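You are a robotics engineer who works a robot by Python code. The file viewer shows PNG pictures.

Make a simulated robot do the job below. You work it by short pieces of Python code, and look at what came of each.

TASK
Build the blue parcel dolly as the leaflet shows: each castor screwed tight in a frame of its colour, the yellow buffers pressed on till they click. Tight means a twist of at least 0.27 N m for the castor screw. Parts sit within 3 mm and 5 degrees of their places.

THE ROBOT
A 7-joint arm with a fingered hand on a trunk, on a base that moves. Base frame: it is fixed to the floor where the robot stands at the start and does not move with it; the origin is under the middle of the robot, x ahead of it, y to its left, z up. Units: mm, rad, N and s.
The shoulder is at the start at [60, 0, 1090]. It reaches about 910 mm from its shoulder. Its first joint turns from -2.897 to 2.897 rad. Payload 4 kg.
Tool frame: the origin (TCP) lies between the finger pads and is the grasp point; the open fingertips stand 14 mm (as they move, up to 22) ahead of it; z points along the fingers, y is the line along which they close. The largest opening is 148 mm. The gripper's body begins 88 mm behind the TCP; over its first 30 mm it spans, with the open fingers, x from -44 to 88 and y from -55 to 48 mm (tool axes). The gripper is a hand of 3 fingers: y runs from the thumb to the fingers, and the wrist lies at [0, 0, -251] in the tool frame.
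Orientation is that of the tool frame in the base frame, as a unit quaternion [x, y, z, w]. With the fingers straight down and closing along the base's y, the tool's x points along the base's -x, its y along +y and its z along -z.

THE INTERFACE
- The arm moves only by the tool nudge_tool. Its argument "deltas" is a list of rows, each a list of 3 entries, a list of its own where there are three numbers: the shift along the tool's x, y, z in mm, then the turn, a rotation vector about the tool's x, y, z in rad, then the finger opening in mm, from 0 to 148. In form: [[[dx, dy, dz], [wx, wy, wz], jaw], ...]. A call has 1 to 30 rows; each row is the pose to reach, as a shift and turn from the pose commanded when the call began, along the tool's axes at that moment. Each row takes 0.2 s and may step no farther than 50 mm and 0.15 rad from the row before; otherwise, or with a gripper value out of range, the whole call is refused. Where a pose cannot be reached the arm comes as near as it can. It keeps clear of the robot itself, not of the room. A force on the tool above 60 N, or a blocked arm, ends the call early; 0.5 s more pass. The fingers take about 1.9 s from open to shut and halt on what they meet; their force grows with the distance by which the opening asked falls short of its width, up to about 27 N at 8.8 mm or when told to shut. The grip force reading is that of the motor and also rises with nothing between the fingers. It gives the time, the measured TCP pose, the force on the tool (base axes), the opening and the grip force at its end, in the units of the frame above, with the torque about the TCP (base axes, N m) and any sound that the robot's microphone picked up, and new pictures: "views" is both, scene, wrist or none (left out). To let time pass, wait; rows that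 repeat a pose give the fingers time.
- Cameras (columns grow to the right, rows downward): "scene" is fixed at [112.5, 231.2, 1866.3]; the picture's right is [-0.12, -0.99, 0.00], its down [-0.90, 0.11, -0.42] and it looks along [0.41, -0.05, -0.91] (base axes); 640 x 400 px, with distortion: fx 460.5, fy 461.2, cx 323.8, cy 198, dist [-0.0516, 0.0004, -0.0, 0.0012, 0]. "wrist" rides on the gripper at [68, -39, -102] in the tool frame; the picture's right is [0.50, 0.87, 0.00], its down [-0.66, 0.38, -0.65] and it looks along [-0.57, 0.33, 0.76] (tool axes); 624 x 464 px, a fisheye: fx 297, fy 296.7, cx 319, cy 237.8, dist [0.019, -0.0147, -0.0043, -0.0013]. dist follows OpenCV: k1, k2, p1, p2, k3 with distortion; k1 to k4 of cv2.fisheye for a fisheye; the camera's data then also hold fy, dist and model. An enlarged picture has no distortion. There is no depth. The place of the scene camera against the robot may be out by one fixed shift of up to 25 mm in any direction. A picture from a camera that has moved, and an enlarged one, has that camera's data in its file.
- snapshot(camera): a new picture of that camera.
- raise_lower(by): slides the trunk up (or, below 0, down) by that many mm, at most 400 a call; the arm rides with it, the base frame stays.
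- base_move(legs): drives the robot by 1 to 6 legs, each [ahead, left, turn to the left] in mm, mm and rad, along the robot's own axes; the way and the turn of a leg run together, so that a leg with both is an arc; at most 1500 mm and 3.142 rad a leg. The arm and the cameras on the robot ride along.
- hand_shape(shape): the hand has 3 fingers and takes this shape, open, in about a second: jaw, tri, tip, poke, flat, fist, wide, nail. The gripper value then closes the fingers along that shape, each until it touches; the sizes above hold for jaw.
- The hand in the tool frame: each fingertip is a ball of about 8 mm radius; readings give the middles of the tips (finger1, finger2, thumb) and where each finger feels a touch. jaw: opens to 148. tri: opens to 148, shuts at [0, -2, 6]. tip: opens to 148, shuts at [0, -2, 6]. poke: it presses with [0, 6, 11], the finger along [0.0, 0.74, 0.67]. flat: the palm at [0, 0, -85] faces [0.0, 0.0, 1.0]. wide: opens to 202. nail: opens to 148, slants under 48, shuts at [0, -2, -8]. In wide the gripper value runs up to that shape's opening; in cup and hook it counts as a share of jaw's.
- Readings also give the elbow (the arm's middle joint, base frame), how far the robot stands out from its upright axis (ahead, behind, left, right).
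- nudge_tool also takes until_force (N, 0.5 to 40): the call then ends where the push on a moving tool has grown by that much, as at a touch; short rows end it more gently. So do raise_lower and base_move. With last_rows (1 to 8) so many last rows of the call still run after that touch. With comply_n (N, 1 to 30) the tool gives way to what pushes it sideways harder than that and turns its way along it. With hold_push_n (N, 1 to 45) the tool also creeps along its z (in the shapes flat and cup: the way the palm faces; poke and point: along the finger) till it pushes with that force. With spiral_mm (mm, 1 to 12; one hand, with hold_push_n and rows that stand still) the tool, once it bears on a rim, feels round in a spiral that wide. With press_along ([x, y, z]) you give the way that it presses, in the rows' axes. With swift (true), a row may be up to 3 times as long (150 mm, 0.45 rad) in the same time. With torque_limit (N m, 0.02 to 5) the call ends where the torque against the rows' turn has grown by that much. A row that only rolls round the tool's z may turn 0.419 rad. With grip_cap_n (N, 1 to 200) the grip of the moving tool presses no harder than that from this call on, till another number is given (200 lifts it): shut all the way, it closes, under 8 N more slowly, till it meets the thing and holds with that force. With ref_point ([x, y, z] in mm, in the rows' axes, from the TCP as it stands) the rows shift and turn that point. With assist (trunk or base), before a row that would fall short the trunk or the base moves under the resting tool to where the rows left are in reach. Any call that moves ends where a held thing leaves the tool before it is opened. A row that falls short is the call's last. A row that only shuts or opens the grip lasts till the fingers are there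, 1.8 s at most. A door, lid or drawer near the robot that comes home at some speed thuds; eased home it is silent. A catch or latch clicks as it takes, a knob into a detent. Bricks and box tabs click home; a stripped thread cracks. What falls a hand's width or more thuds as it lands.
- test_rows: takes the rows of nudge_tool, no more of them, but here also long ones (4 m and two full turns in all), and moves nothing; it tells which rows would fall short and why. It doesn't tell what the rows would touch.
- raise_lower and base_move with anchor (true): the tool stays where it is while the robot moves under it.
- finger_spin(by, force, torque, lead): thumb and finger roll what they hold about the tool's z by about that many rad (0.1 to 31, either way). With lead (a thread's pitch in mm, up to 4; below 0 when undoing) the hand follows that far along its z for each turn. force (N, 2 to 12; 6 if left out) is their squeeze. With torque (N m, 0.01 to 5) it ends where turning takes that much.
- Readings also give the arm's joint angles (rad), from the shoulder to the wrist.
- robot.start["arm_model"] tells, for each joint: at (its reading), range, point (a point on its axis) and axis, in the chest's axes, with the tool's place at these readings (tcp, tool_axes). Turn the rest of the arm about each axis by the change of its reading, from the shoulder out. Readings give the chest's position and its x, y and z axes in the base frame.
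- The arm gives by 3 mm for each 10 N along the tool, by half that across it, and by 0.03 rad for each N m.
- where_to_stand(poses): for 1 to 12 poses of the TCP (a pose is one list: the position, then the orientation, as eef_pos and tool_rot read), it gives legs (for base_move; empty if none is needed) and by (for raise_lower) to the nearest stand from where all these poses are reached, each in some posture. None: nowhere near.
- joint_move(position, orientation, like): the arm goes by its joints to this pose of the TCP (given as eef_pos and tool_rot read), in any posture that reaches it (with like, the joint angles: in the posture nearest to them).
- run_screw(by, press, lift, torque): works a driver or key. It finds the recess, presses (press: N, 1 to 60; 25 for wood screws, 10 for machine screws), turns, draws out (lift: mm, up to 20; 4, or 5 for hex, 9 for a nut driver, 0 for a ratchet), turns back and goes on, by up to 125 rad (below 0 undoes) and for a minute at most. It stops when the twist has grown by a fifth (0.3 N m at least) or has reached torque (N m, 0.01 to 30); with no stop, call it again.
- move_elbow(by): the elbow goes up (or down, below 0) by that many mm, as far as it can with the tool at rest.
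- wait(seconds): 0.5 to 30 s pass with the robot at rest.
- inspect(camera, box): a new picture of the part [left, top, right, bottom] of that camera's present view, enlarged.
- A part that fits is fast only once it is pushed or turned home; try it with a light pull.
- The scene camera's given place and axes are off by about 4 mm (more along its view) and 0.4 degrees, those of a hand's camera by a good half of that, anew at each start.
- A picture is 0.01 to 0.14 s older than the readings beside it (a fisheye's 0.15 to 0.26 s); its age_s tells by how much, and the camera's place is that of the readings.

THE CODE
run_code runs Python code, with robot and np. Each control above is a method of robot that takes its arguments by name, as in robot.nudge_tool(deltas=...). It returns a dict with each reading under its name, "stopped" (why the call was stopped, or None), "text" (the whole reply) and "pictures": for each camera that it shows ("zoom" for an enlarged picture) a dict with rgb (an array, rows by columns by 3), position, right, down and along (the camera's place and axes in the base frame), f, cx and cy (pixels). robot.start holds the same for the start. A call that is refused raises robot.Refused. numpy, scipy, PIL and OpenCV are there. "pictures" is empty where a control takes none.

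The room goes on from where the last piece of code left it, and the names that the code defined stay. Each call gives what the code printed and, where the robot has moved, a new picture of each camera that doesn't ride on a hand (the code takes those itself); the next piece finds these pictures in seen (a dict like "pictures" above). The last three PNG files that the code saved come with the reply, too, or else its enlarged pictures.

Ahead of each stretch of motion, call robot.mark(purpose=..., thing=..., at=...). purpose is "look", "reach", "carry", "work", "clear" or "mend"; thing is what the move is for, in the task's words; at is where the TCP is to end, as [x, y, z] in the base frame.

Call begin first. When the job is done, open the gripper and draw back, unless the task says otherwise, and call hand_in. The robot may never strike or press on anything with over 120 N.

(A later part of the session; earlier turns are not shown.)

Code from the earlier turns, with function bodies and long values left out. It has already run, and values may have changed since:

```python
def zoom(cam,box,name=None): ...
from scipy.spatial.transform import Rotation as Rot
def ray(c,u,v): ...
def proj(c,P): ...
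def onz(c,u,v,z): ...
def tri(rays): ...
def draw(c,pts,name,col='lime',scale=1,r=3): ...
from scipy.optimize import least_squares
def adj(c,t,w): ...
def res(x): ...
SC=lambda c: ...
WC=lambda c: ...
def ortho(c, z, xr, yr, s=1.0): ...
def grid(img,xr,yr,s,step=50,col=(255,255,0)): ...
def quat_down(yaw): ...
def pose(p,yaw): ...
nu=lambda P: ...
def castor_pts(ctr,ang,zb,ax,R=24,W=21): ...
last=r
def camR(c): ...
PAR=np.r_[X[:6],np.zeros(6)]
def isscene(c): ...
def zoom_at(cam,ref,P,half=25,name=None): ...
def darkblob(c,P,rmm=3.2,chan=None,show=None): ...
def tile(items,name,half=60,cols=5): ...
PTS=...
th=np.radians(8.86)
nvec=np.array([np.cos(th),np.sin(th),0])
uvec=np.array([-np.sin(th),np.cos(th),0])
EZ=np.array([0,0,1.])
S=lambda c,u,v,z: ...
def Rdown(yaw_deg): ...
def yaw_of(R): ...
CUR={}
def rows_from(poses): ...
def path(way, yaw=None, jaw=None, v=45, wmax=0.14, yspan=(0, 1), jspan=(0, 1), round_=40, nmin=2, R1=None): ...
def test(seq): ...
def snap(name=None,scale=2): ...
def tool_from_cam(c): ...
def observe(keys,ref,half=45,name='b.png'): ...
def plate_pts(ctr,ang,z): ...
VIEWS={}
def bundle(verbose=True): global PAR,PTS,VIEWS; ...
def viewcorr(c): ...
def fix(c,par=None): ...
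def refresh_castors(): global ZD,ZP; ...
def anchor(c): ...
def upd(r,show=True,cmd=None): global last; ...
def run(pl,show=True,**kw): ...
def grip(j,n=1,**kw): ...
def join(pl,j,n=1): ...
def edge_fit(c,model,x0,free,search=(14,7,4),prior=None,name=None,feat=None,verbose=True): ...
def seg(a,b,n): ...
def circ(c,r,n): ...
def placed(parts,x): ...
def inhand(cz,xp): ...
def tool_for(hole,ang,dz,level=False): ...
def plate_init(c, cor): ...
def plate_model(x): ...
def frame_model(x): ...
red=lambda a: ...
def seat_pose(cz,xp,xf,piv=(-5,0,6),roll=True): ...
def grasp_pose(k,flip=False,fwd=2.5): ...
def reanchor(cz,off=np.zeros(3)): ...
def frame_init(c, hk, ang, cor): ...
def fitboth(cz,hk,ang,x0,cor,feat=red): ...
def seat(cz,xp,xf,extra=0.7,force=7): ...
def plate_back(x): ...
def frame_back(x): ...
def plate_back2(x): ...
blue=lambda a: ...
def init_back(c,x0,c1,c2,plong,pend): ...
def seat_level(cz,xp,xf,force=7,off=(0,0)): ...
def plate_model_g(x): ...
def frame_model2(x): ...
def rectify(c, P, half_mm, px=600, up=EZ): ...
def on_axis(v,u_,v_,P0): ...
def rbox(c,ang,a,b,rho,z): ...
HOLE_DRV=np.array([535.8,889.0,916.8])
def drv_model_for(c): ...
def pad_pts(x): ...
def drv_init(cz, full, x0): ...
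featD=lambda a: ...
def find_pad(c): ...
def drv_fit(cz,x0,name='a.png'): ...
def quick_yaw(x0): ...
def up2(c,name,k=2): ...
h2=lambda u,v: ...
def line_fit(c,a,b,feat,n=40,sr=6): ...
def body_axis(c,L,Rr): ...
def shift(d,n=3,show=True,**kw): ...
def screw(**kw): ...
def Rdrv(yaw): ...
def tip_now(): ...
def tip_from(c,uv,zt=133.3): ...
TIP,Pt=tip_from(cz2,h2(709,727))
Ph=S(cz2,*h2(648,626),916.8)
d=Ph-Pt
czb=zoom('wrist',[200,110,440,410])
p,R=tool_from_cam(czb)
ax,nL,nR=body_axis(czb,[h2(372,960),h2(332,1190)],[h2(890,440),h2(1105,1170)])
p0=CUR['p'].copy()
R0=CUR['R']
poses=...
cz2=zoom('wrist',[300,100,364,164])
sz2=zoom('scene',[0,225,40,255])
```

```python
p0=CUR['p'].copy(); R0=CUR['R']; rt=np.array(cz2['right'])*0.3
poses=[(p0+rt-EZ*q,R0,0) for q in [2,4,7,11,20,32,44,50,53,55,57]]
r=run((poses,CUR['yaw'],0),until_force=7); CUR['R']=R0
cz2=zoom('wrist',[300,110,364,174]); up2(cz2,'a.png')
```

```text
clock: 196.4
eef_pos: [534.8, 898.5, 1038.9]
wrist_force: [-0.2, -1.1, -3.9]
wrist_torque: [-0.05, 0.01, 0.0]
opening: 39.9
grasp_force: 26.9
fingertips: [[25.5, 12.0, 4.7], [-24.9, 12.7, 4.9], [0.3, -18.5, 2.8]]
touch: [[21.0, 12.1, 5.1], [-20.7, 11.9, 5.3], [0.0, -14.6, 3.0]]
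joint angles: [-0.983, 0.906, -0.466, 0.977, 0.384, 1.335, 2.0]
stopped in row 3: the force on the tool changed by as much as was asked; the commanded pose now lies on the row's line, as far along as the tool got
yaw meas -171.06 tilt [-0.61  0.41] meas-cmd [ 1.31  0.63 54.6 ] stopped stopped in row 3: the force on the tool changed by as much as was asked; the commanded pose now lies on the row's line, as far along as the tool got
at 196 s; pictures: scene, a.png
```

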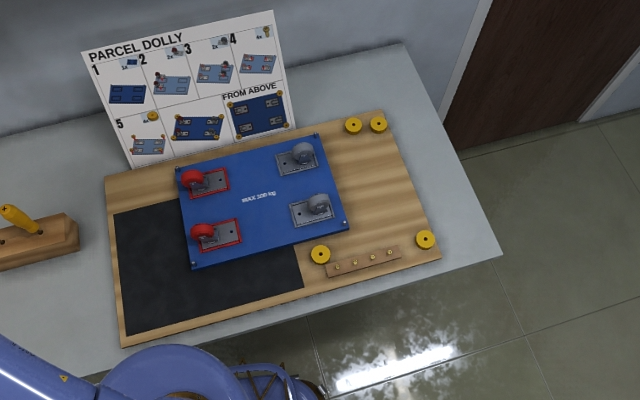

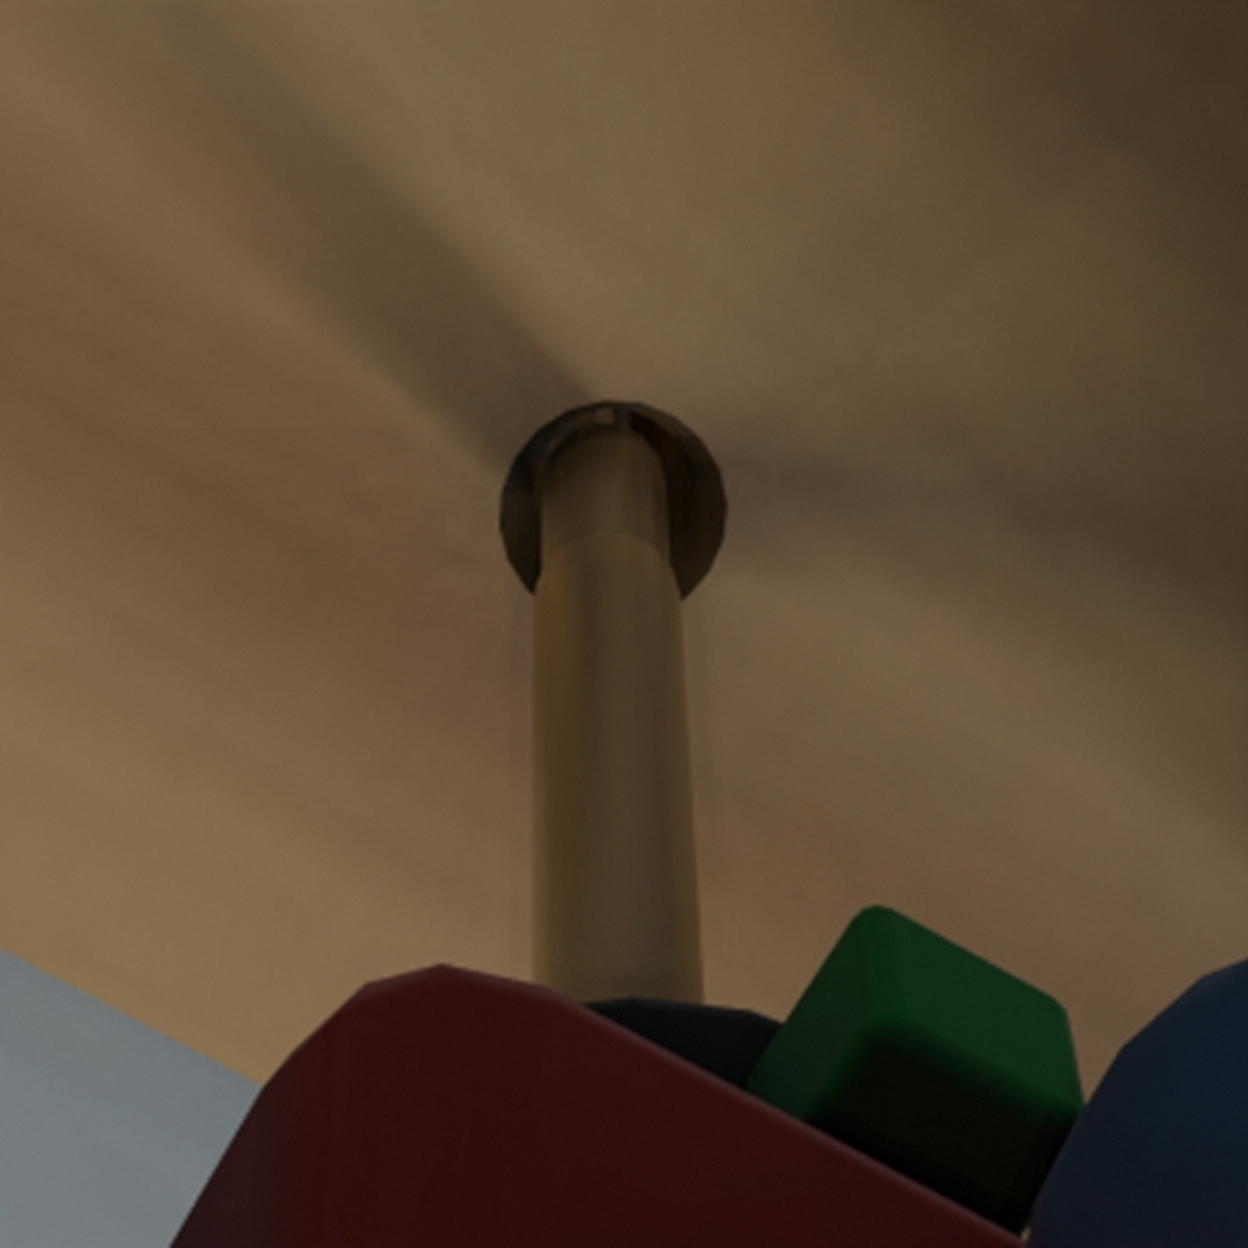

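```python
p,R=tool_from_cam(cz2); Ph=S(cz2,*h2(613,510),916.8); print('hole-tip',Ph-(p+R.apply(TIP)))
r=robot.nudge_tool(deltas=[[[0,0,0],[0,0,0],0]]*3,hold_push_n=6,spiral_mm=2); upd(r); CUR['R']=R0
cz2=zoom('wrist',[280,110,380,210]); up2(cz2,'a.png')
```

```text
hole-tip [-0.15 -0.92  9.92]
clock: 218.0
eef_pos: [535.1, 897.9, 986.6]
wrist_force: [-1.7, -0.3, 1.4]
mean force: [-0.4, 0.0, -0.6]
wrist_torque: [0.0, 0.11, -0.02]
opening: 37.8
grasp_force: 26.8
fingertips: [[24.6, 13.0, 4.9], [-24.9, 12.7, 4.9], [-0.4, -18.3, 3.7]]
touch: [[21.8, 13.3, 4.3], [-21.6, 13.0, 5.6], [-0.7, -12.5, 3.0]]
joint angles: [-0.977, 0.955, -0.436, 1.049, 0.393, 1.215, 1.991]
the tool went since the first touch: [0.8, -0.4, 0.3]
yaw meas -171.51 tilt [-0.61  0.41] meas-cmd None stopped None
at 218 s; pictures: scene, a.png
```

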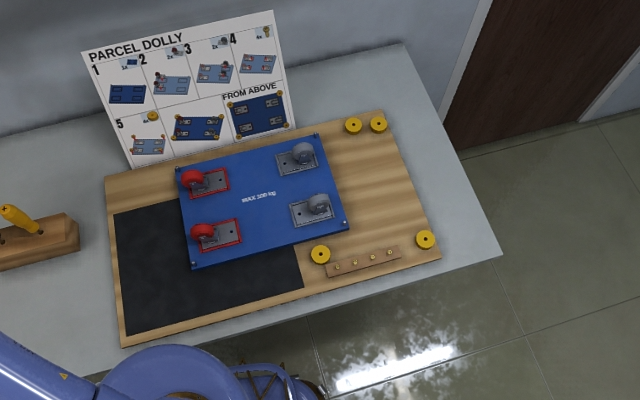

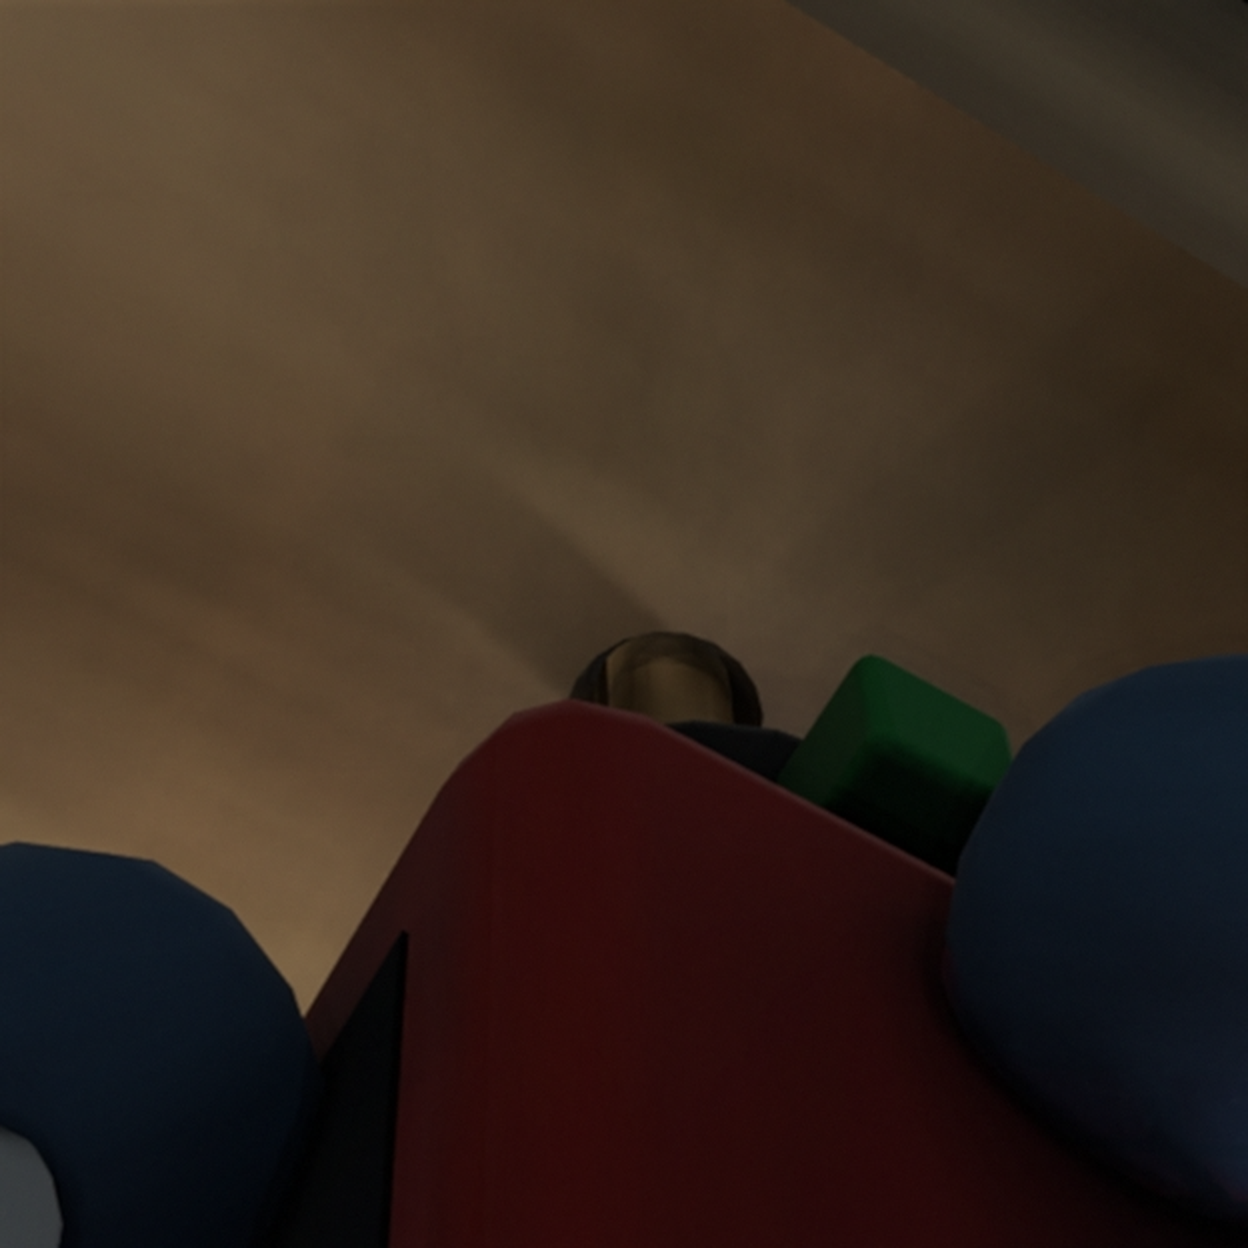

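```python
robot.mark(purpose='clear',thing='power driver',at=[float(a) for a in np.r_[CUR['p'][:2],1105]])
p0=CUR['p'].copy(); R0=CUR['R']
r=run(([(p0+EZ*2.5,R0,0),(p0+EZ*2.5,R0,72)],CUR['yaw'],72),show=False); print(r['eef_pos'],r['opening'],r['wrist_force'])
CUR['p']=np.array(r['eef_pos'])
r=run(path([np.r_[HOLE_DRV[:2]+[0,5],1030],np.r_[HOLE_DRV[:2]+[0,5],1108]],v=40))
w16=snap('a.png')
Rk=CUR['R']; pk=CUR['p'].copy()
r=robot.hand_shape(shape='tip'); upd(r); CUR['R']=Rk; CUR['p']=pk; CUR['jaw']=148
```

```text
[535.0, 896.8, 988.9] 71.5 [-0.2, 0.7, 0.2]
clock: 221.0
eef_pos: [534.6, 895.4, 1107.7]
wrist_force: [0.3, 0.5, 0.5]
wrist_torque: [0.0, 0.04, 0.0]
opening: 72.3
grasp_force: 0.0
fingertips: [[38.2, 21.9, 5.8], [-37.6, 22.0, 6.1], [-0.1, -43.5, 5.8]]
joint angles: [-0.953, 0.866, -0.457, 0.829, 0.344, 1.503, 2.042]
yaw meas -171.4 tilt [-0.01  0.11] meas-cmd [-1.2  1.4 -0.3] stopped None
clock: 221.9
eef_pos: [534.3, 895.3, 1107.2]
wrist_force: [-0.1, -0.1, 0.3]
wrist_torque: [-0.01, 0.0, 0.01]
opening: 140.2
grasp_force: 0.0
fingertips: [[70.2, 40.8, 6.3], [-70.2, 41.1, 5.7], [0.2, -81.2, 5.4]]
joint angles: [-0.953, 0.867, -0.457, 0.827, 0.346, 1.503, 2.042]
yaw meas -171.4 tilt [0. 0.] meas-cmd None stopped None
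at 222 s; pictures: scene, a.png
```

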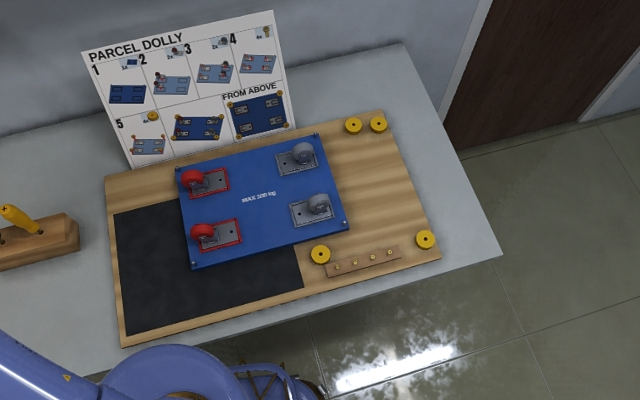

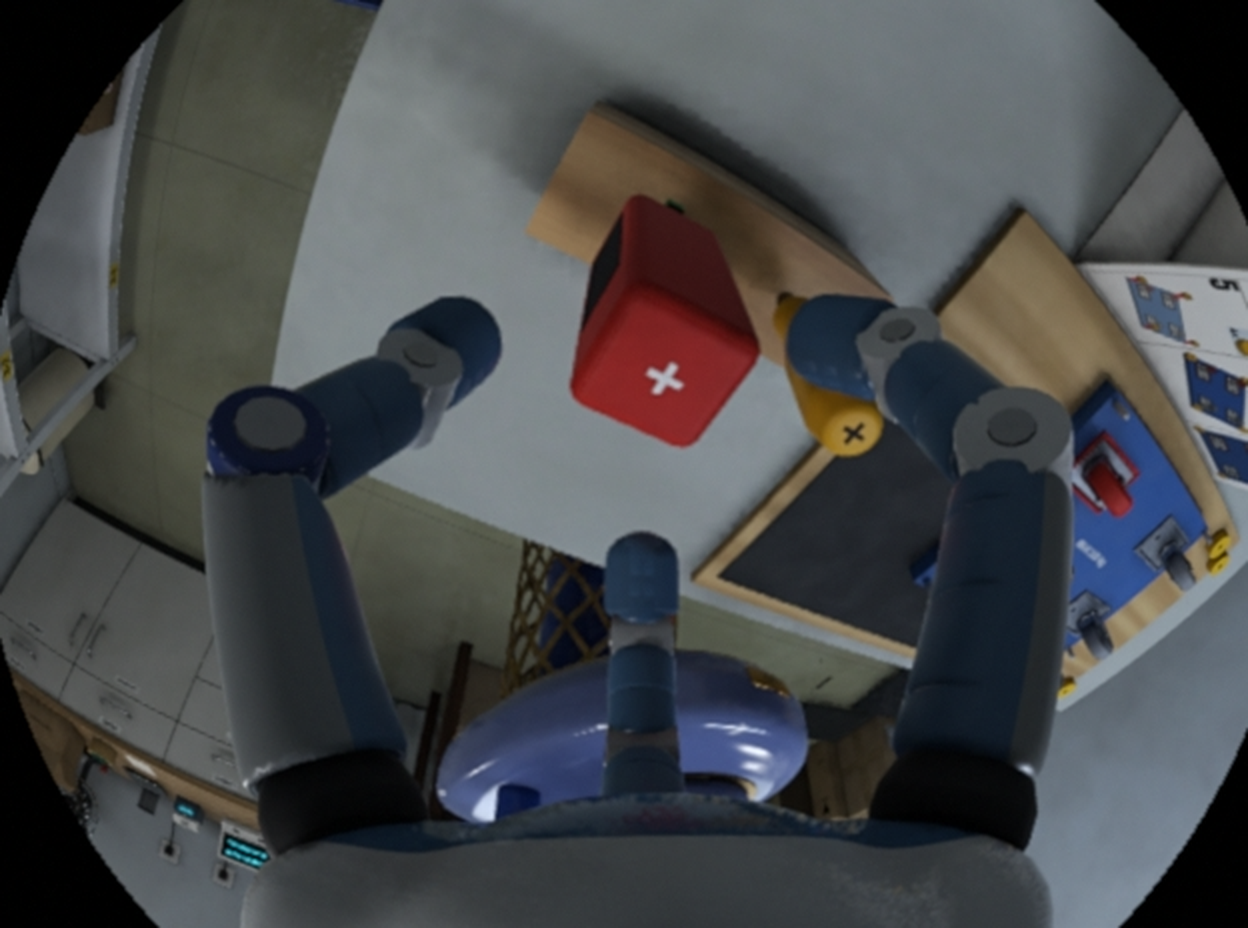

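```python
CUR['R']=Rot.from_quat(last['tool_rot']); CUR['p']=0.5*(CUR['p']+np.array(last['eef_pos']))
YG=np.degrees(th)-180
g=PTS['scr4'].copy(); g[2]=881
robot.mark(purpose='reach',thing='castor screw',at=[float(a) for a in g])
pl=path([nvec*530+uvec*690+EZ*1100,np.r_[g[:2],955]+uvec*25,g+EZ*26],yaw=YG,jaw=24,jspan=(0,0.7),round_=80,v=48)
t=robot.test_rows(deltas=rows_from(pl[0][:30]))['text']; print(len(pl[0]),t)
if t.startswith('every'):
    r=run(pl)
    w17=snap('a.png')
    cz=zoom('wrist',[260,130,380,250]); up2(cz,'b.png')
    sz=zoom('scene',[305,225,385,285],'c.png')
```

```text
22 every row is in reach
fingertips at the last pose, as now bent (base frame): [[485.0, 134.0, 902.0], [347.0, 112.0, 902.0], [397.0, 244.0, 902.0]]
clock: 226.8
eef_pos: [409.3, 162.3, 907.6]
wrist_force: [0.5, -0.4, 0.9]
wrist_torque: [-0.01, -0.02, 0.04]
opening: 25.4
grasp_force: 0.1
fingertips: [[16.7, 10.0, 4.4], [-17.8, 10.1, 4.8], [0.1, -20.2, 6.2]]
joint angles: [0.318, 0.721, -0.618, 1.918, 0.628, 0.709, 0.099]
yaw meas -170.94 tilt [-0.12  0.11] meas-cmd [ 2.95 -1.62  0.6 ] stopped None
at 227 s; pictures: scene, a.png, b.png, c.png
```

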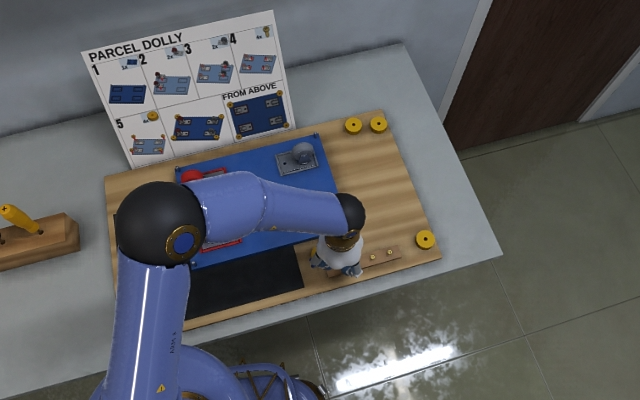

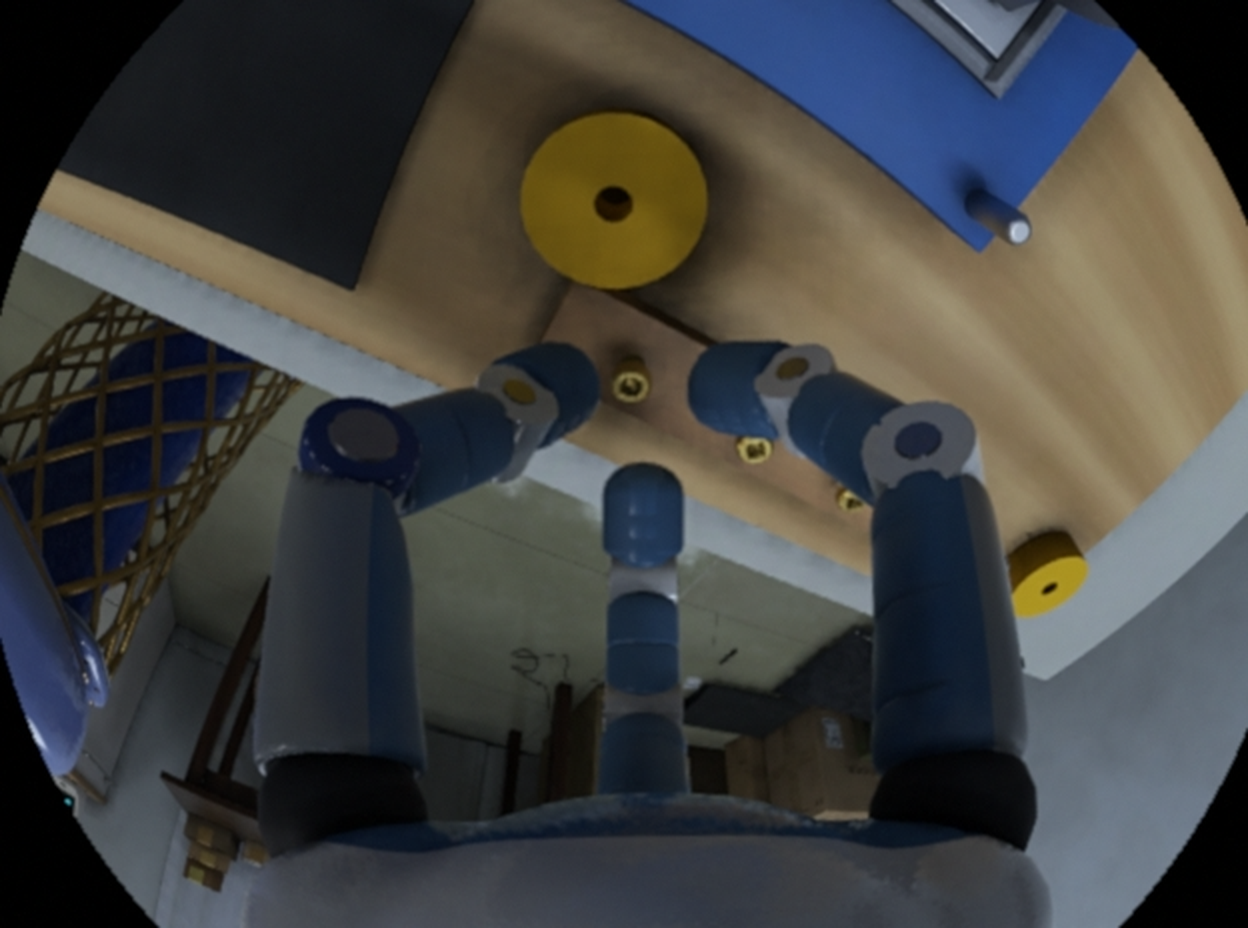

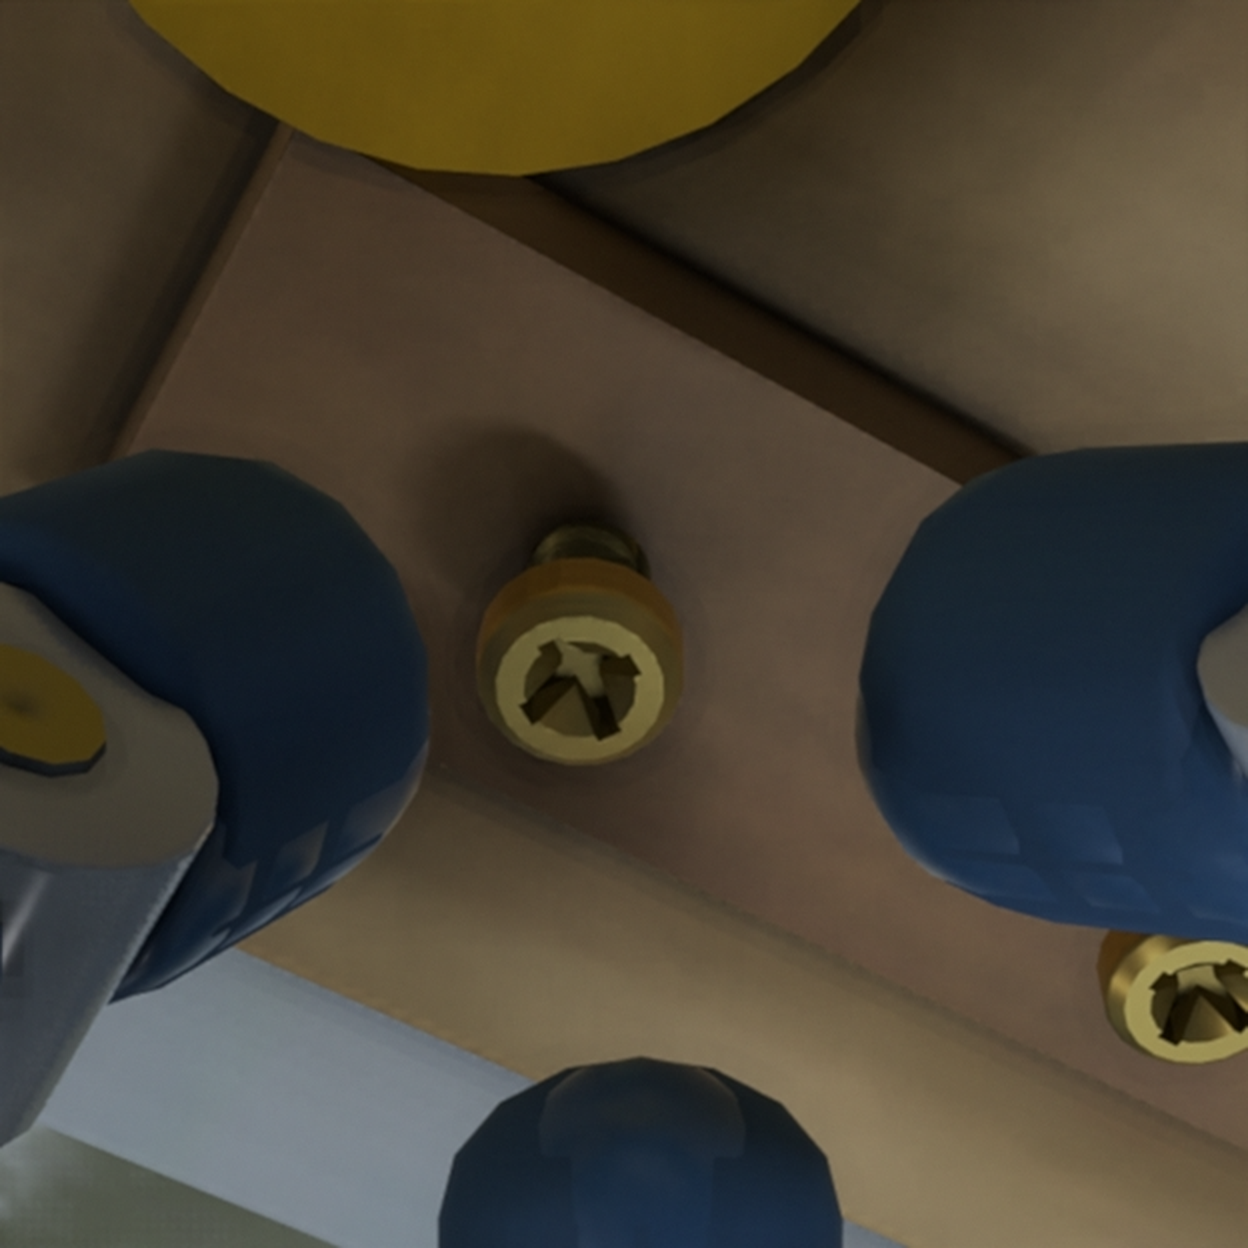

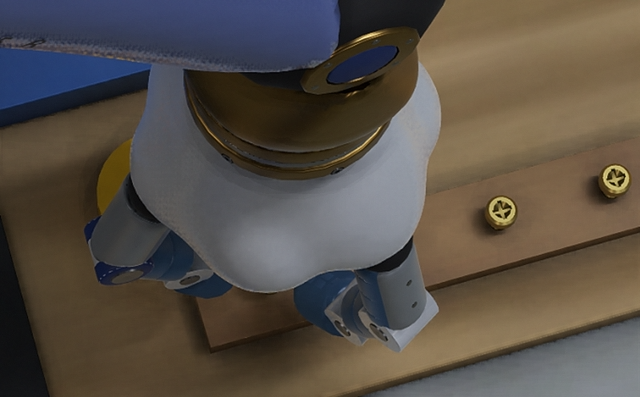

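```python
it=observe(['bB','bA'],w17,name='b.png')
it+=[('scr4',cz,*h2(580,688)),('scr3',cz,*h2(1202,1006))]
for k,c,u,v in it: print(k,S(c,u,v,PTS[k][2])-PTS[k])
def localize(obs,sig_t=1.2,sig_r=0.003):
    # pose correction of one wrist view from known map points
    c0=obs[0][1]
    def f(V):
        out=[]
        for k,c,u,v in obs:
            R=camR(c); cc=adj(c,R@PAR[6:9]+V[:3],R@PAR[9:12]+V[3:]); o,d=ray(cc,u,v); P=PTS[k] if isinstance(k,str) else k
            out+=list(np.cross(d,P-o)/0.3)
        return np.r_[out,V[:3]/sig_t,V[3:]/sig_r]
    s=least_squares(f,np.zeros(6),x_scale=[1,1,1,.003,.003,.003]); V=s.x
    VIEWS.insert(0,(np.array(c0['position']),V)); print('view corr',V[:3],V[3:]*57.3,'cost',round(s.cost,2)); return V
def toolpose(c):
    p,R=tool_from_cam(c); V=viewcorr(c); Q=Rot.from_rotvec(V[3:]); o=np.array(c['position']); return o+V[:3]+Q.apply(p-o),Q*R
localize(it)
p,R=toolpose(cz); Ps=S(cz,*h2(580,688),878.2); print(p,Ps,R.inv().apply(Ps-p))
print('top flat dia',np.linalg.norm(S(cz,*h2(497,688),878.2)-S(cz,*h2(664,688),878.2)),'head dia',np.linalg.norm(S(cz,*h2(476,665),876.5)-S(cz,*h2(685,665),876.5)))
up=(fix(cz)['position']-Ps); up[2]=0; up/=np.linalg.norm(up)
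for nm,uv,rad in [('chamfer lower',(582,583),5.5),('head bottom',(584,559),5.5),('shank at strip',(590,525),3.0)]:
    print(nm,on_axis(fix(cz),*h2(*uv),Ps+up*rad))
for nm,(u,v) in {'thumb knuckle':(362/2,434/2),'thumb distal':(516/2,391/2)}.items():
    o,d=ray(fix(w17),u,v); o=R.inv().apply(o-p); d=R.inv().apply(d); print(nm,o+d*(9-o[0])/d[0])
```

```text
bB [0.52 0.96 0.  ]
bA [0.3  0.99 0.  ]
scr4 [-0.83  0.24  0.  ]
scr3 [-1.02 -0.84  0.  ]
view corr [-0.46 -0.23 -1.57] [-0.27 -0.11  0.  ] cost 10.28
[409.07 162.34 905.59] [406.12 163.95 878.2 ] [-2.6  -2.15 27.38]
top flat dia 8.63825134364021 head dia 10.887492140043083
chamfer lower [410.46 167.33 877.02]
head bottom [410.51 167.26 874.62]
shank at strip [408.74 165.48 866.66]
thumb knuckle [  9.   -51.93 -38.93]
thumb distal [  9.   -32.07 -13.19]
at 227 s; pictures: b.png
```

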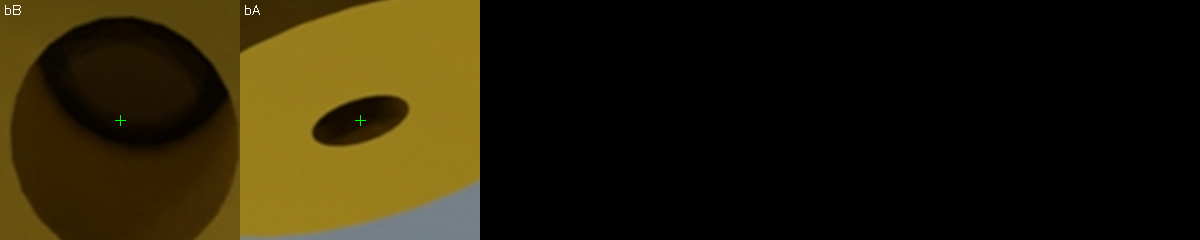

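```python
VIEWS.pop(0)
k,c,u,v=it[0]; it[0]=(k,c,u+2.5,v+8.5)
localize([o for o in it if o[0]!='scr4'])
p,R=toolpose(cz); Ps=S(cz,*h2(580,688),878.2); print(p,Ps,R.inv().apply(Ps-p))
CUR['p']=p.copy(); CUR['R']=Rdown(YG); CUR['yaw']=YG
g=np.r_[Ps[:2],880.6]
r=run(path([np.r_[g[:2],893],g],v=9,round_=6))
cz=zoom('wrist',[260,150,380,270]); up2(cz,'a.png')
p,R=tool_from_cam(cz); print(p)
```

```text
view corr [-0.15  0.1  -0.94] [-0.21 -0.08 -0.04] cost 6.36
[409.3  162.83 906.18] [406.05 164.24 878.2 ] [-2.93 -1.97 27.98]
clock: 228.0
eef_pos: [404.7, 164.0, 885.2]
wrist_force: [-0.5, -0.6, 8.7]
wrist_torque: [-0.01, -0.01, 0.01]
opening: 26.0
grasp_force: 0.1
fingertips: [[16.7, 10.0, 4.4], [-17.8, 10.1, 4.8], [0.0, -20.1, 4.9]]
touch: [[14.2, 11.8, 14.0], [-14.5, 11.9, 14.7], [0.5, -20.4, 13.8]]
joint angles: [0.351, 0.761, -0.574, 1.929, 0.667, 0.649, 0.063]
yaw meas -170.94 tilt [0. 0.] meas-cmd [-1.35 -0.24  4.6 ] stopped None
[405.57 164.32 885.24]
at 228 s; pictures: scene, a.png
```

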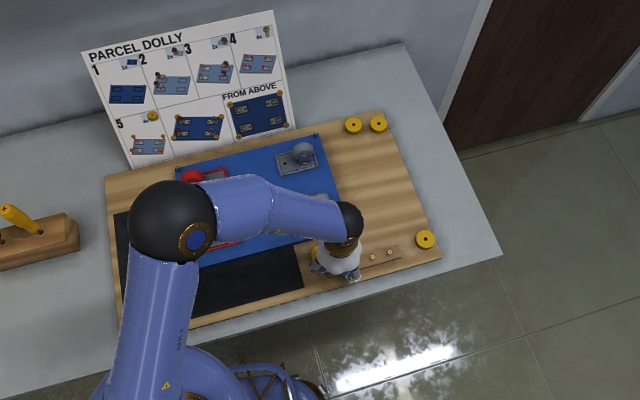

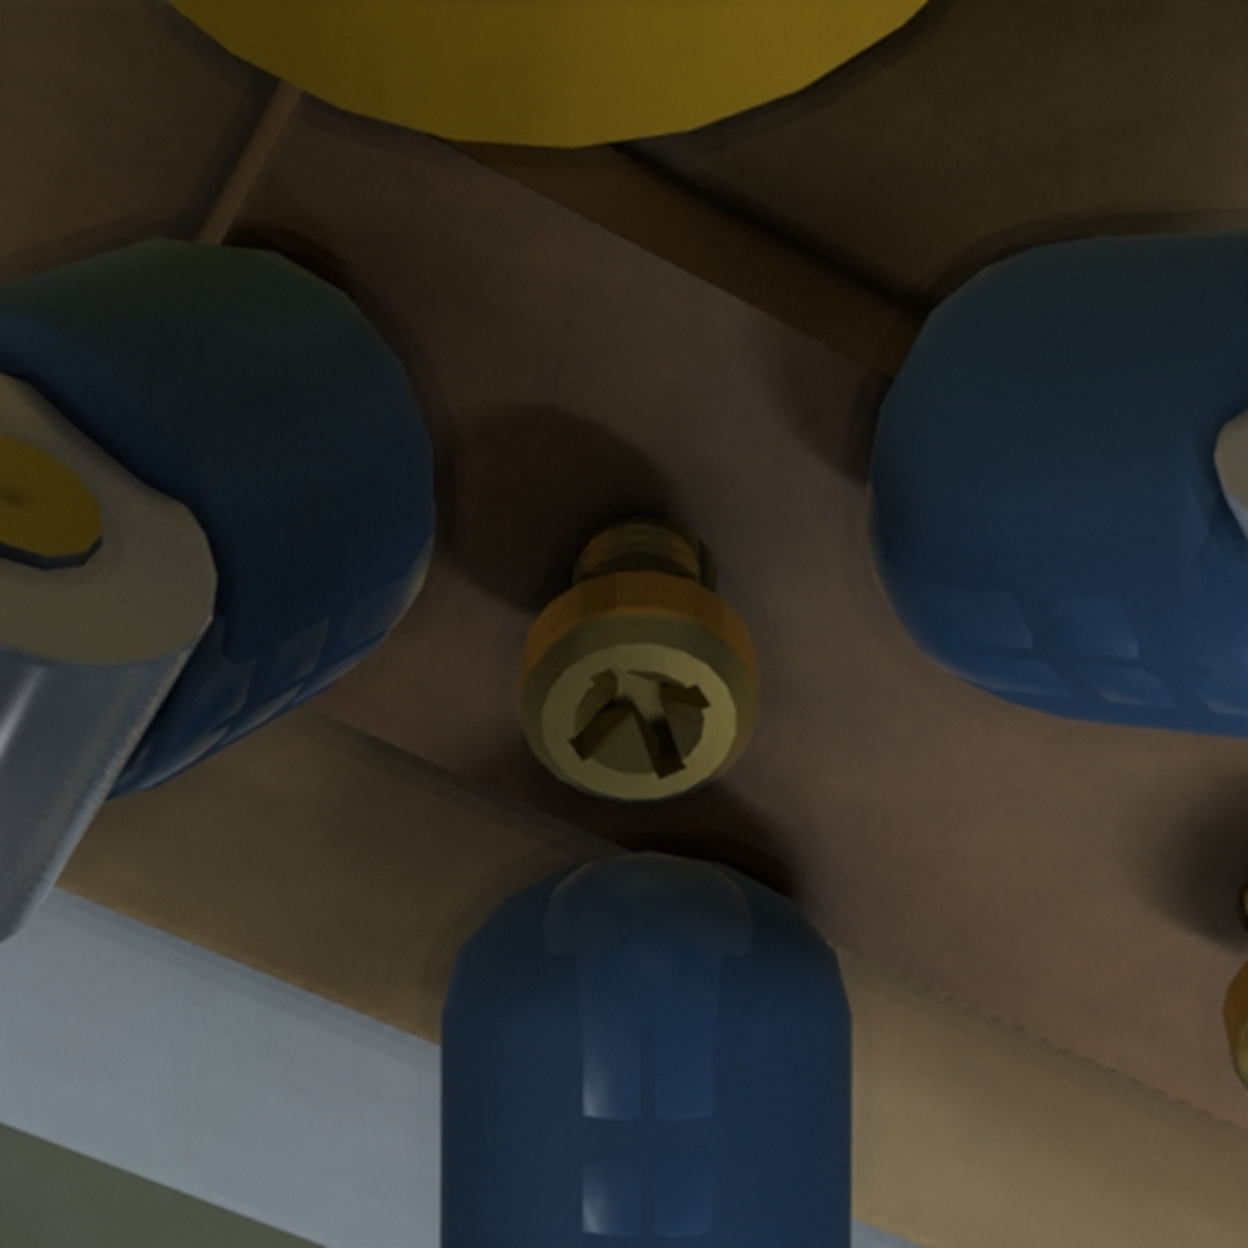

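```python
p0=CUR['p'].copy(); R0=CUR['R']
r=run(([(p0+EZ*4,R0,22),(p0+EZ*4,R0,0)],YG,0),grip_cap_n=7)
cA=zoom('wrist',[260,150,380,270]); up2(cA,'a.png')
```

```text
clock: 229.0
eef_pos: [406.2, 165.4, 884.9]
wrist_force: [-0.3, 0.4, -1.1]
wrist_torque: [-0.02, 0.03, 0.01]
opening: 17.3
grasp_force: 7.1
fingertips: [[11.8, 6.2, 4.3], [-10.4, 5.7, 3.7], [0.7, -13.9, 4.1]]
touch: [[5.0, 2.3, 4.9], [-4.1, 2.5, 4.7], [0.3, -6.4, 4.1]]
joint angles: [0.347, 0.759, -0.576, 1.93, 0.663, 0.653, 0.066]
stopped in row 2: the held thing left the tool; the commanded pose is now the measured one
yaw meas -170.94 tilt [-0.12  0.11] meas-cmd [0.15 1.16 0.3 ] stopped stopped in row 2: the held thing left the tool; the commanded pose is now the measured one
at 229 s; pictures: scene, a.png
```

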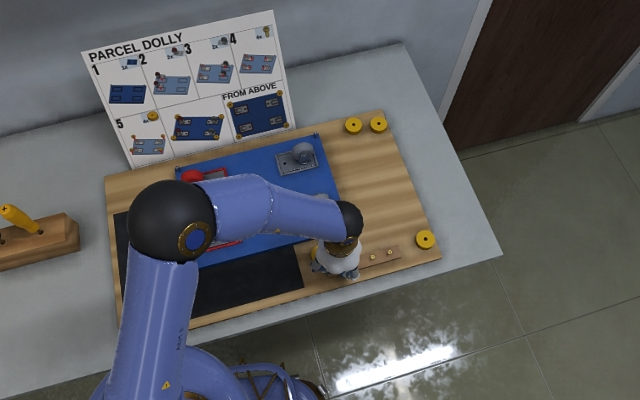

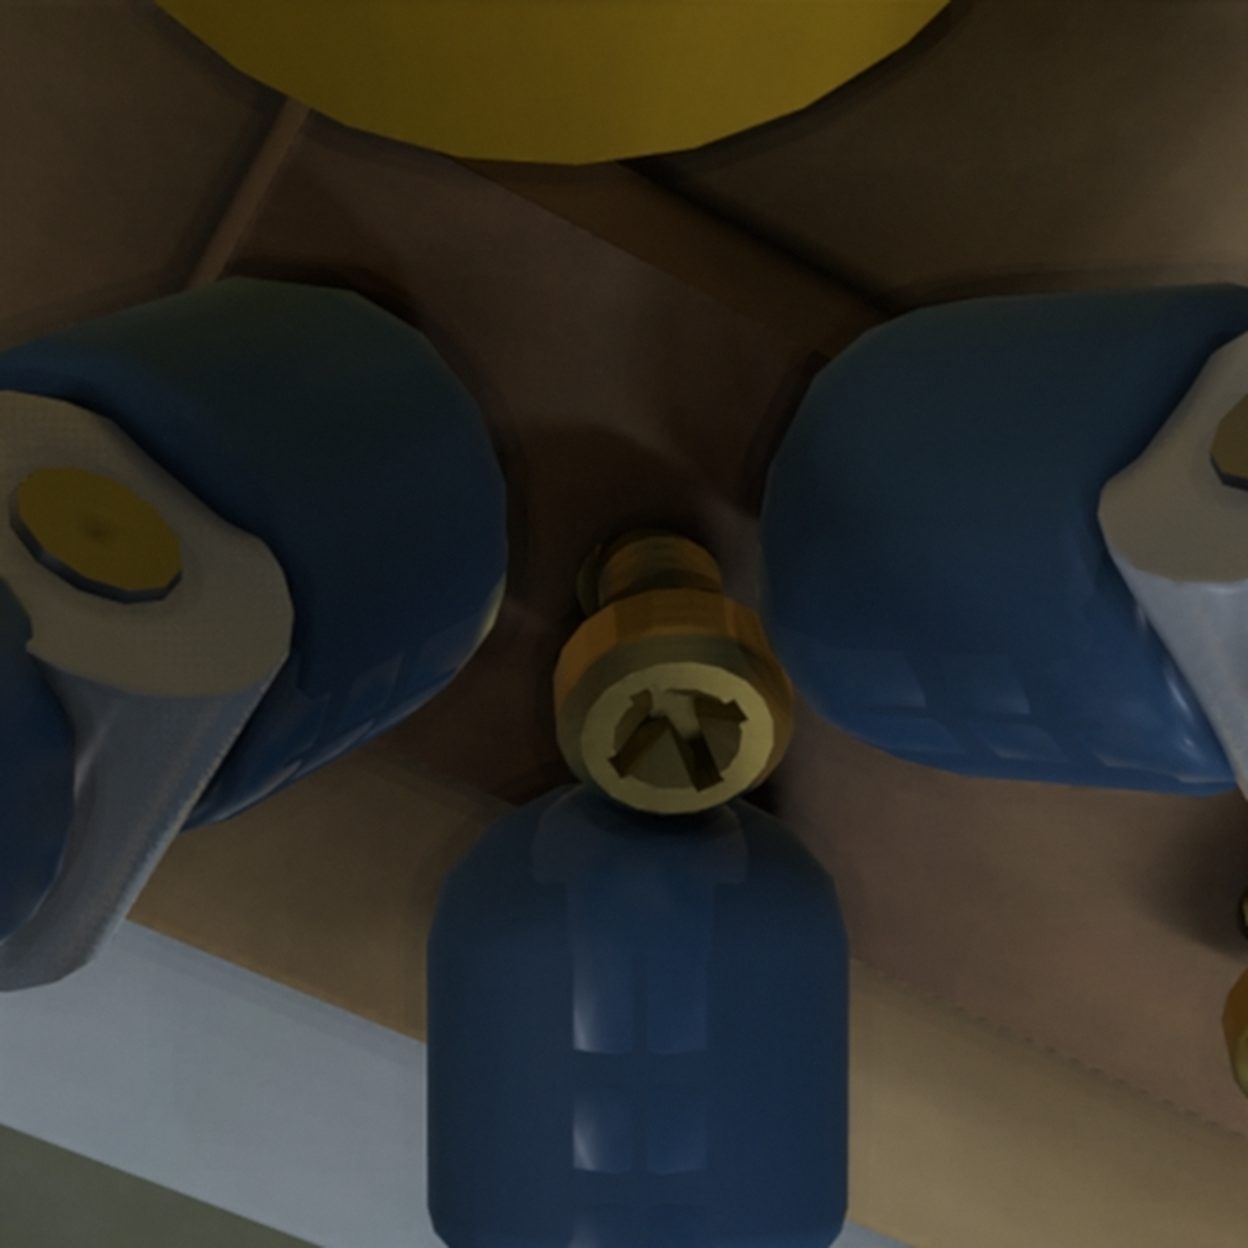

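```python
cA=zoom('wrist',[260,150,380,270]); up2(cA,'a.png')
```

```text
at 229 s; pictures: a.png
```

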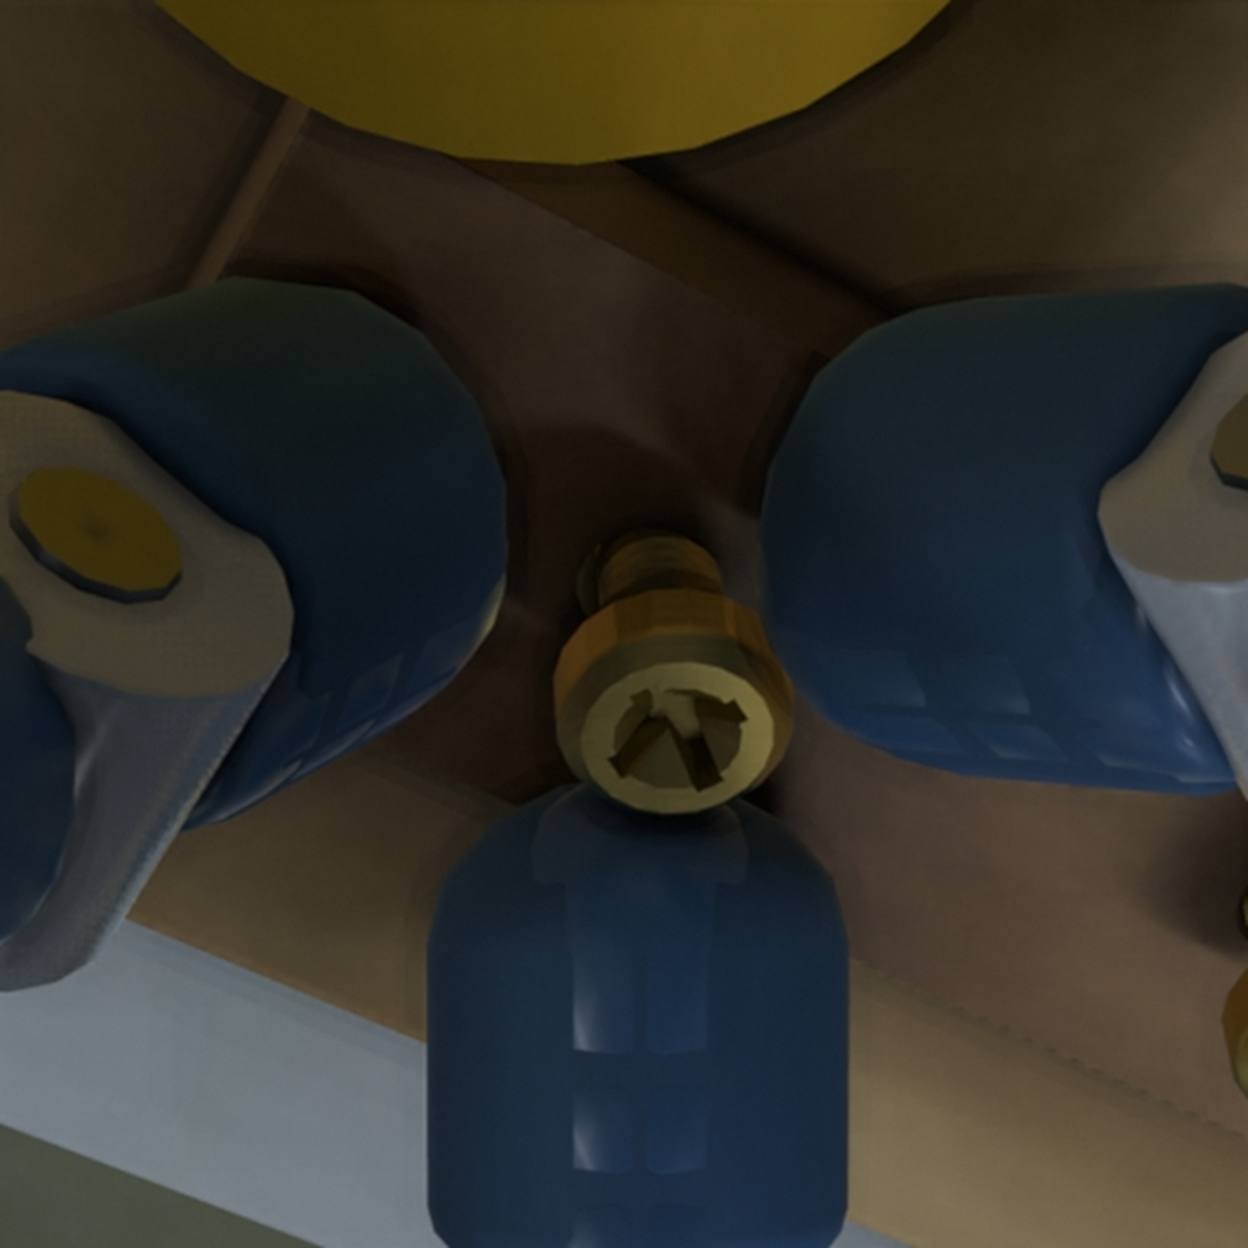

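```python
p,R=tool_from_cam(cA); o=fix(cA)['position']
P=[]
for t in last['fingertips']:
    c=p+R.apply(t); d=c-o; d/=np.linalg.norm(d); e1=np.cross(d,EZ); e1/=np.linalg.norm(e1); e2=np.cross(d,e1)
    P+=[c]+[c+8*(np.cos(a)*e1+np.sin(a)*e2) for a in np.linspace(0,6.28,40)]
P+=[p+R.apply(t) for t in last['touch']]
draw(fix(cA),np.array(P),'a.png',scale=2,r=3)
print(cA['age_s'])
```

```text
0.161
at 229 s; pictures: a.png
```

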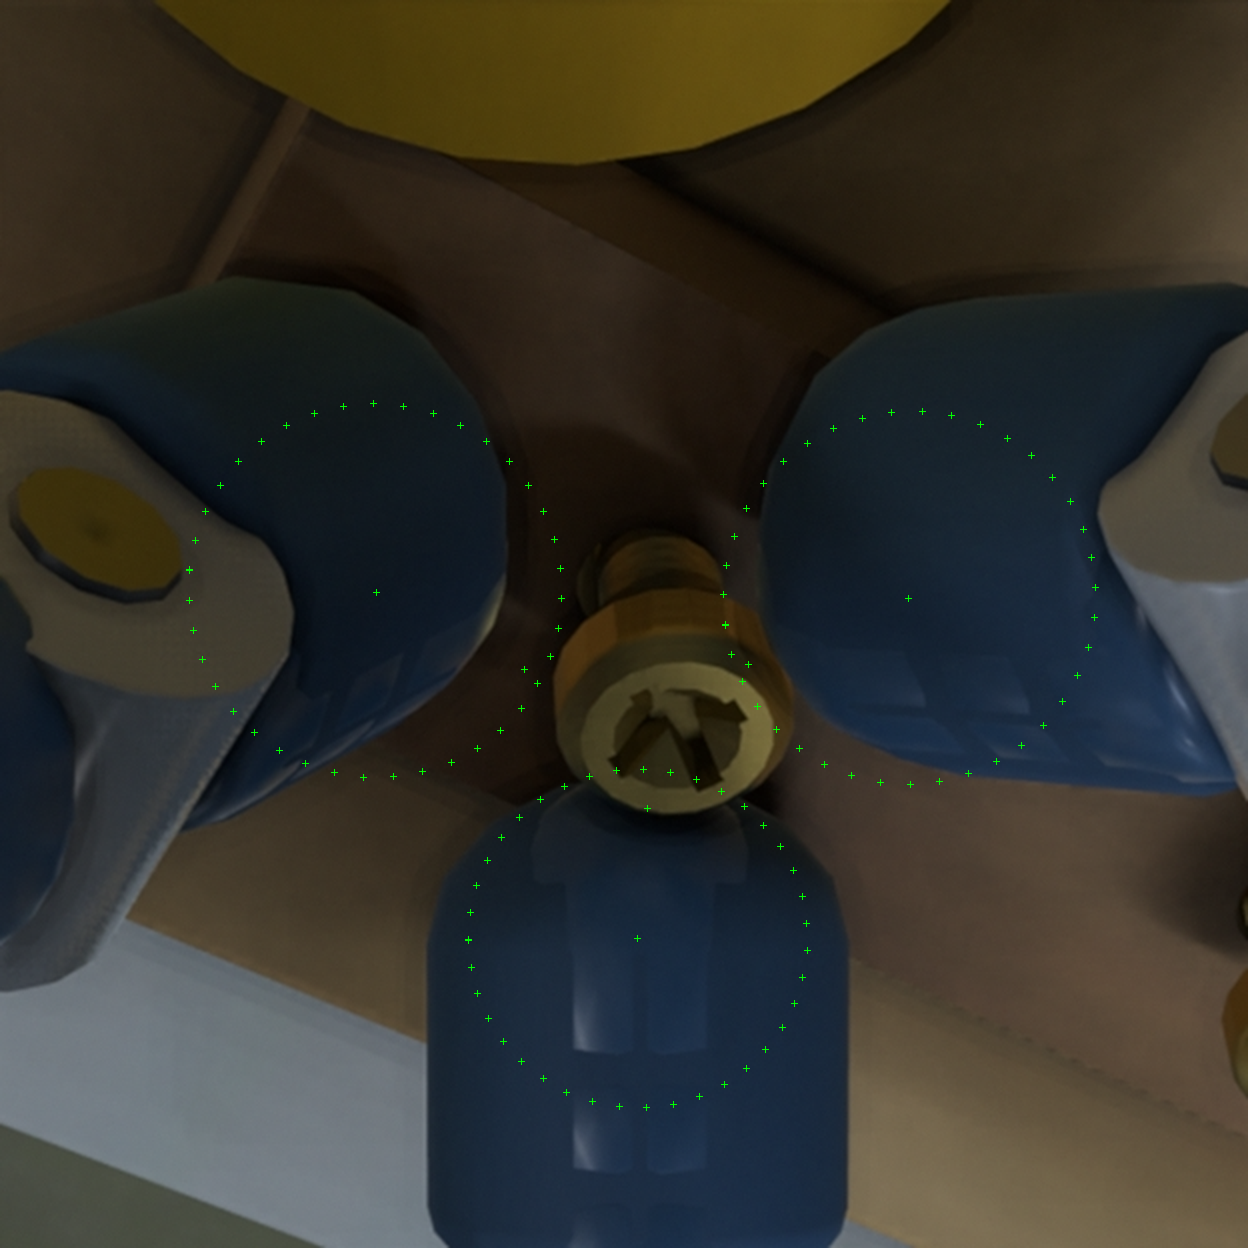

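```python
CUR['R']=R0
robot.mark(purpose='carry',thing='castor screw',at=[float(a) for a in PTS['hGN']+EZ*24])
r=shift([0,0,32],n=6)
cA=zoom('wrist',[260,150,380,270]); up2(cA,'a.png')
```

```text
clock: 230.6
eef_pos: [406.2, 164.5, 918.1]
wrist_force: [0.2, 0.0, -0.3]
wrist_torque: [0.01, 0.03, -0.01]
opening: 15.0
grasp_force: 7.0
fingertips: [[9.2, 4.7, 2.6], [-8.5, 4.7, 4.2], [0.4, -12.5, 3.7]]
touch: [[4.4, 1.8, 5.3], [-3.4, 1.0, 5.8], [0.0, -6.5, 5.3]]
joint angles: [0.311, 0.693, -0.628, 1.929, 0.606, 0.719, 0.11]
yaw meas -170.82 tilt [-0.12  0.11] meas-cmd [ 0.  -0.9  1.2] stopped None
at 231 s; pictures: scene, a.png
```

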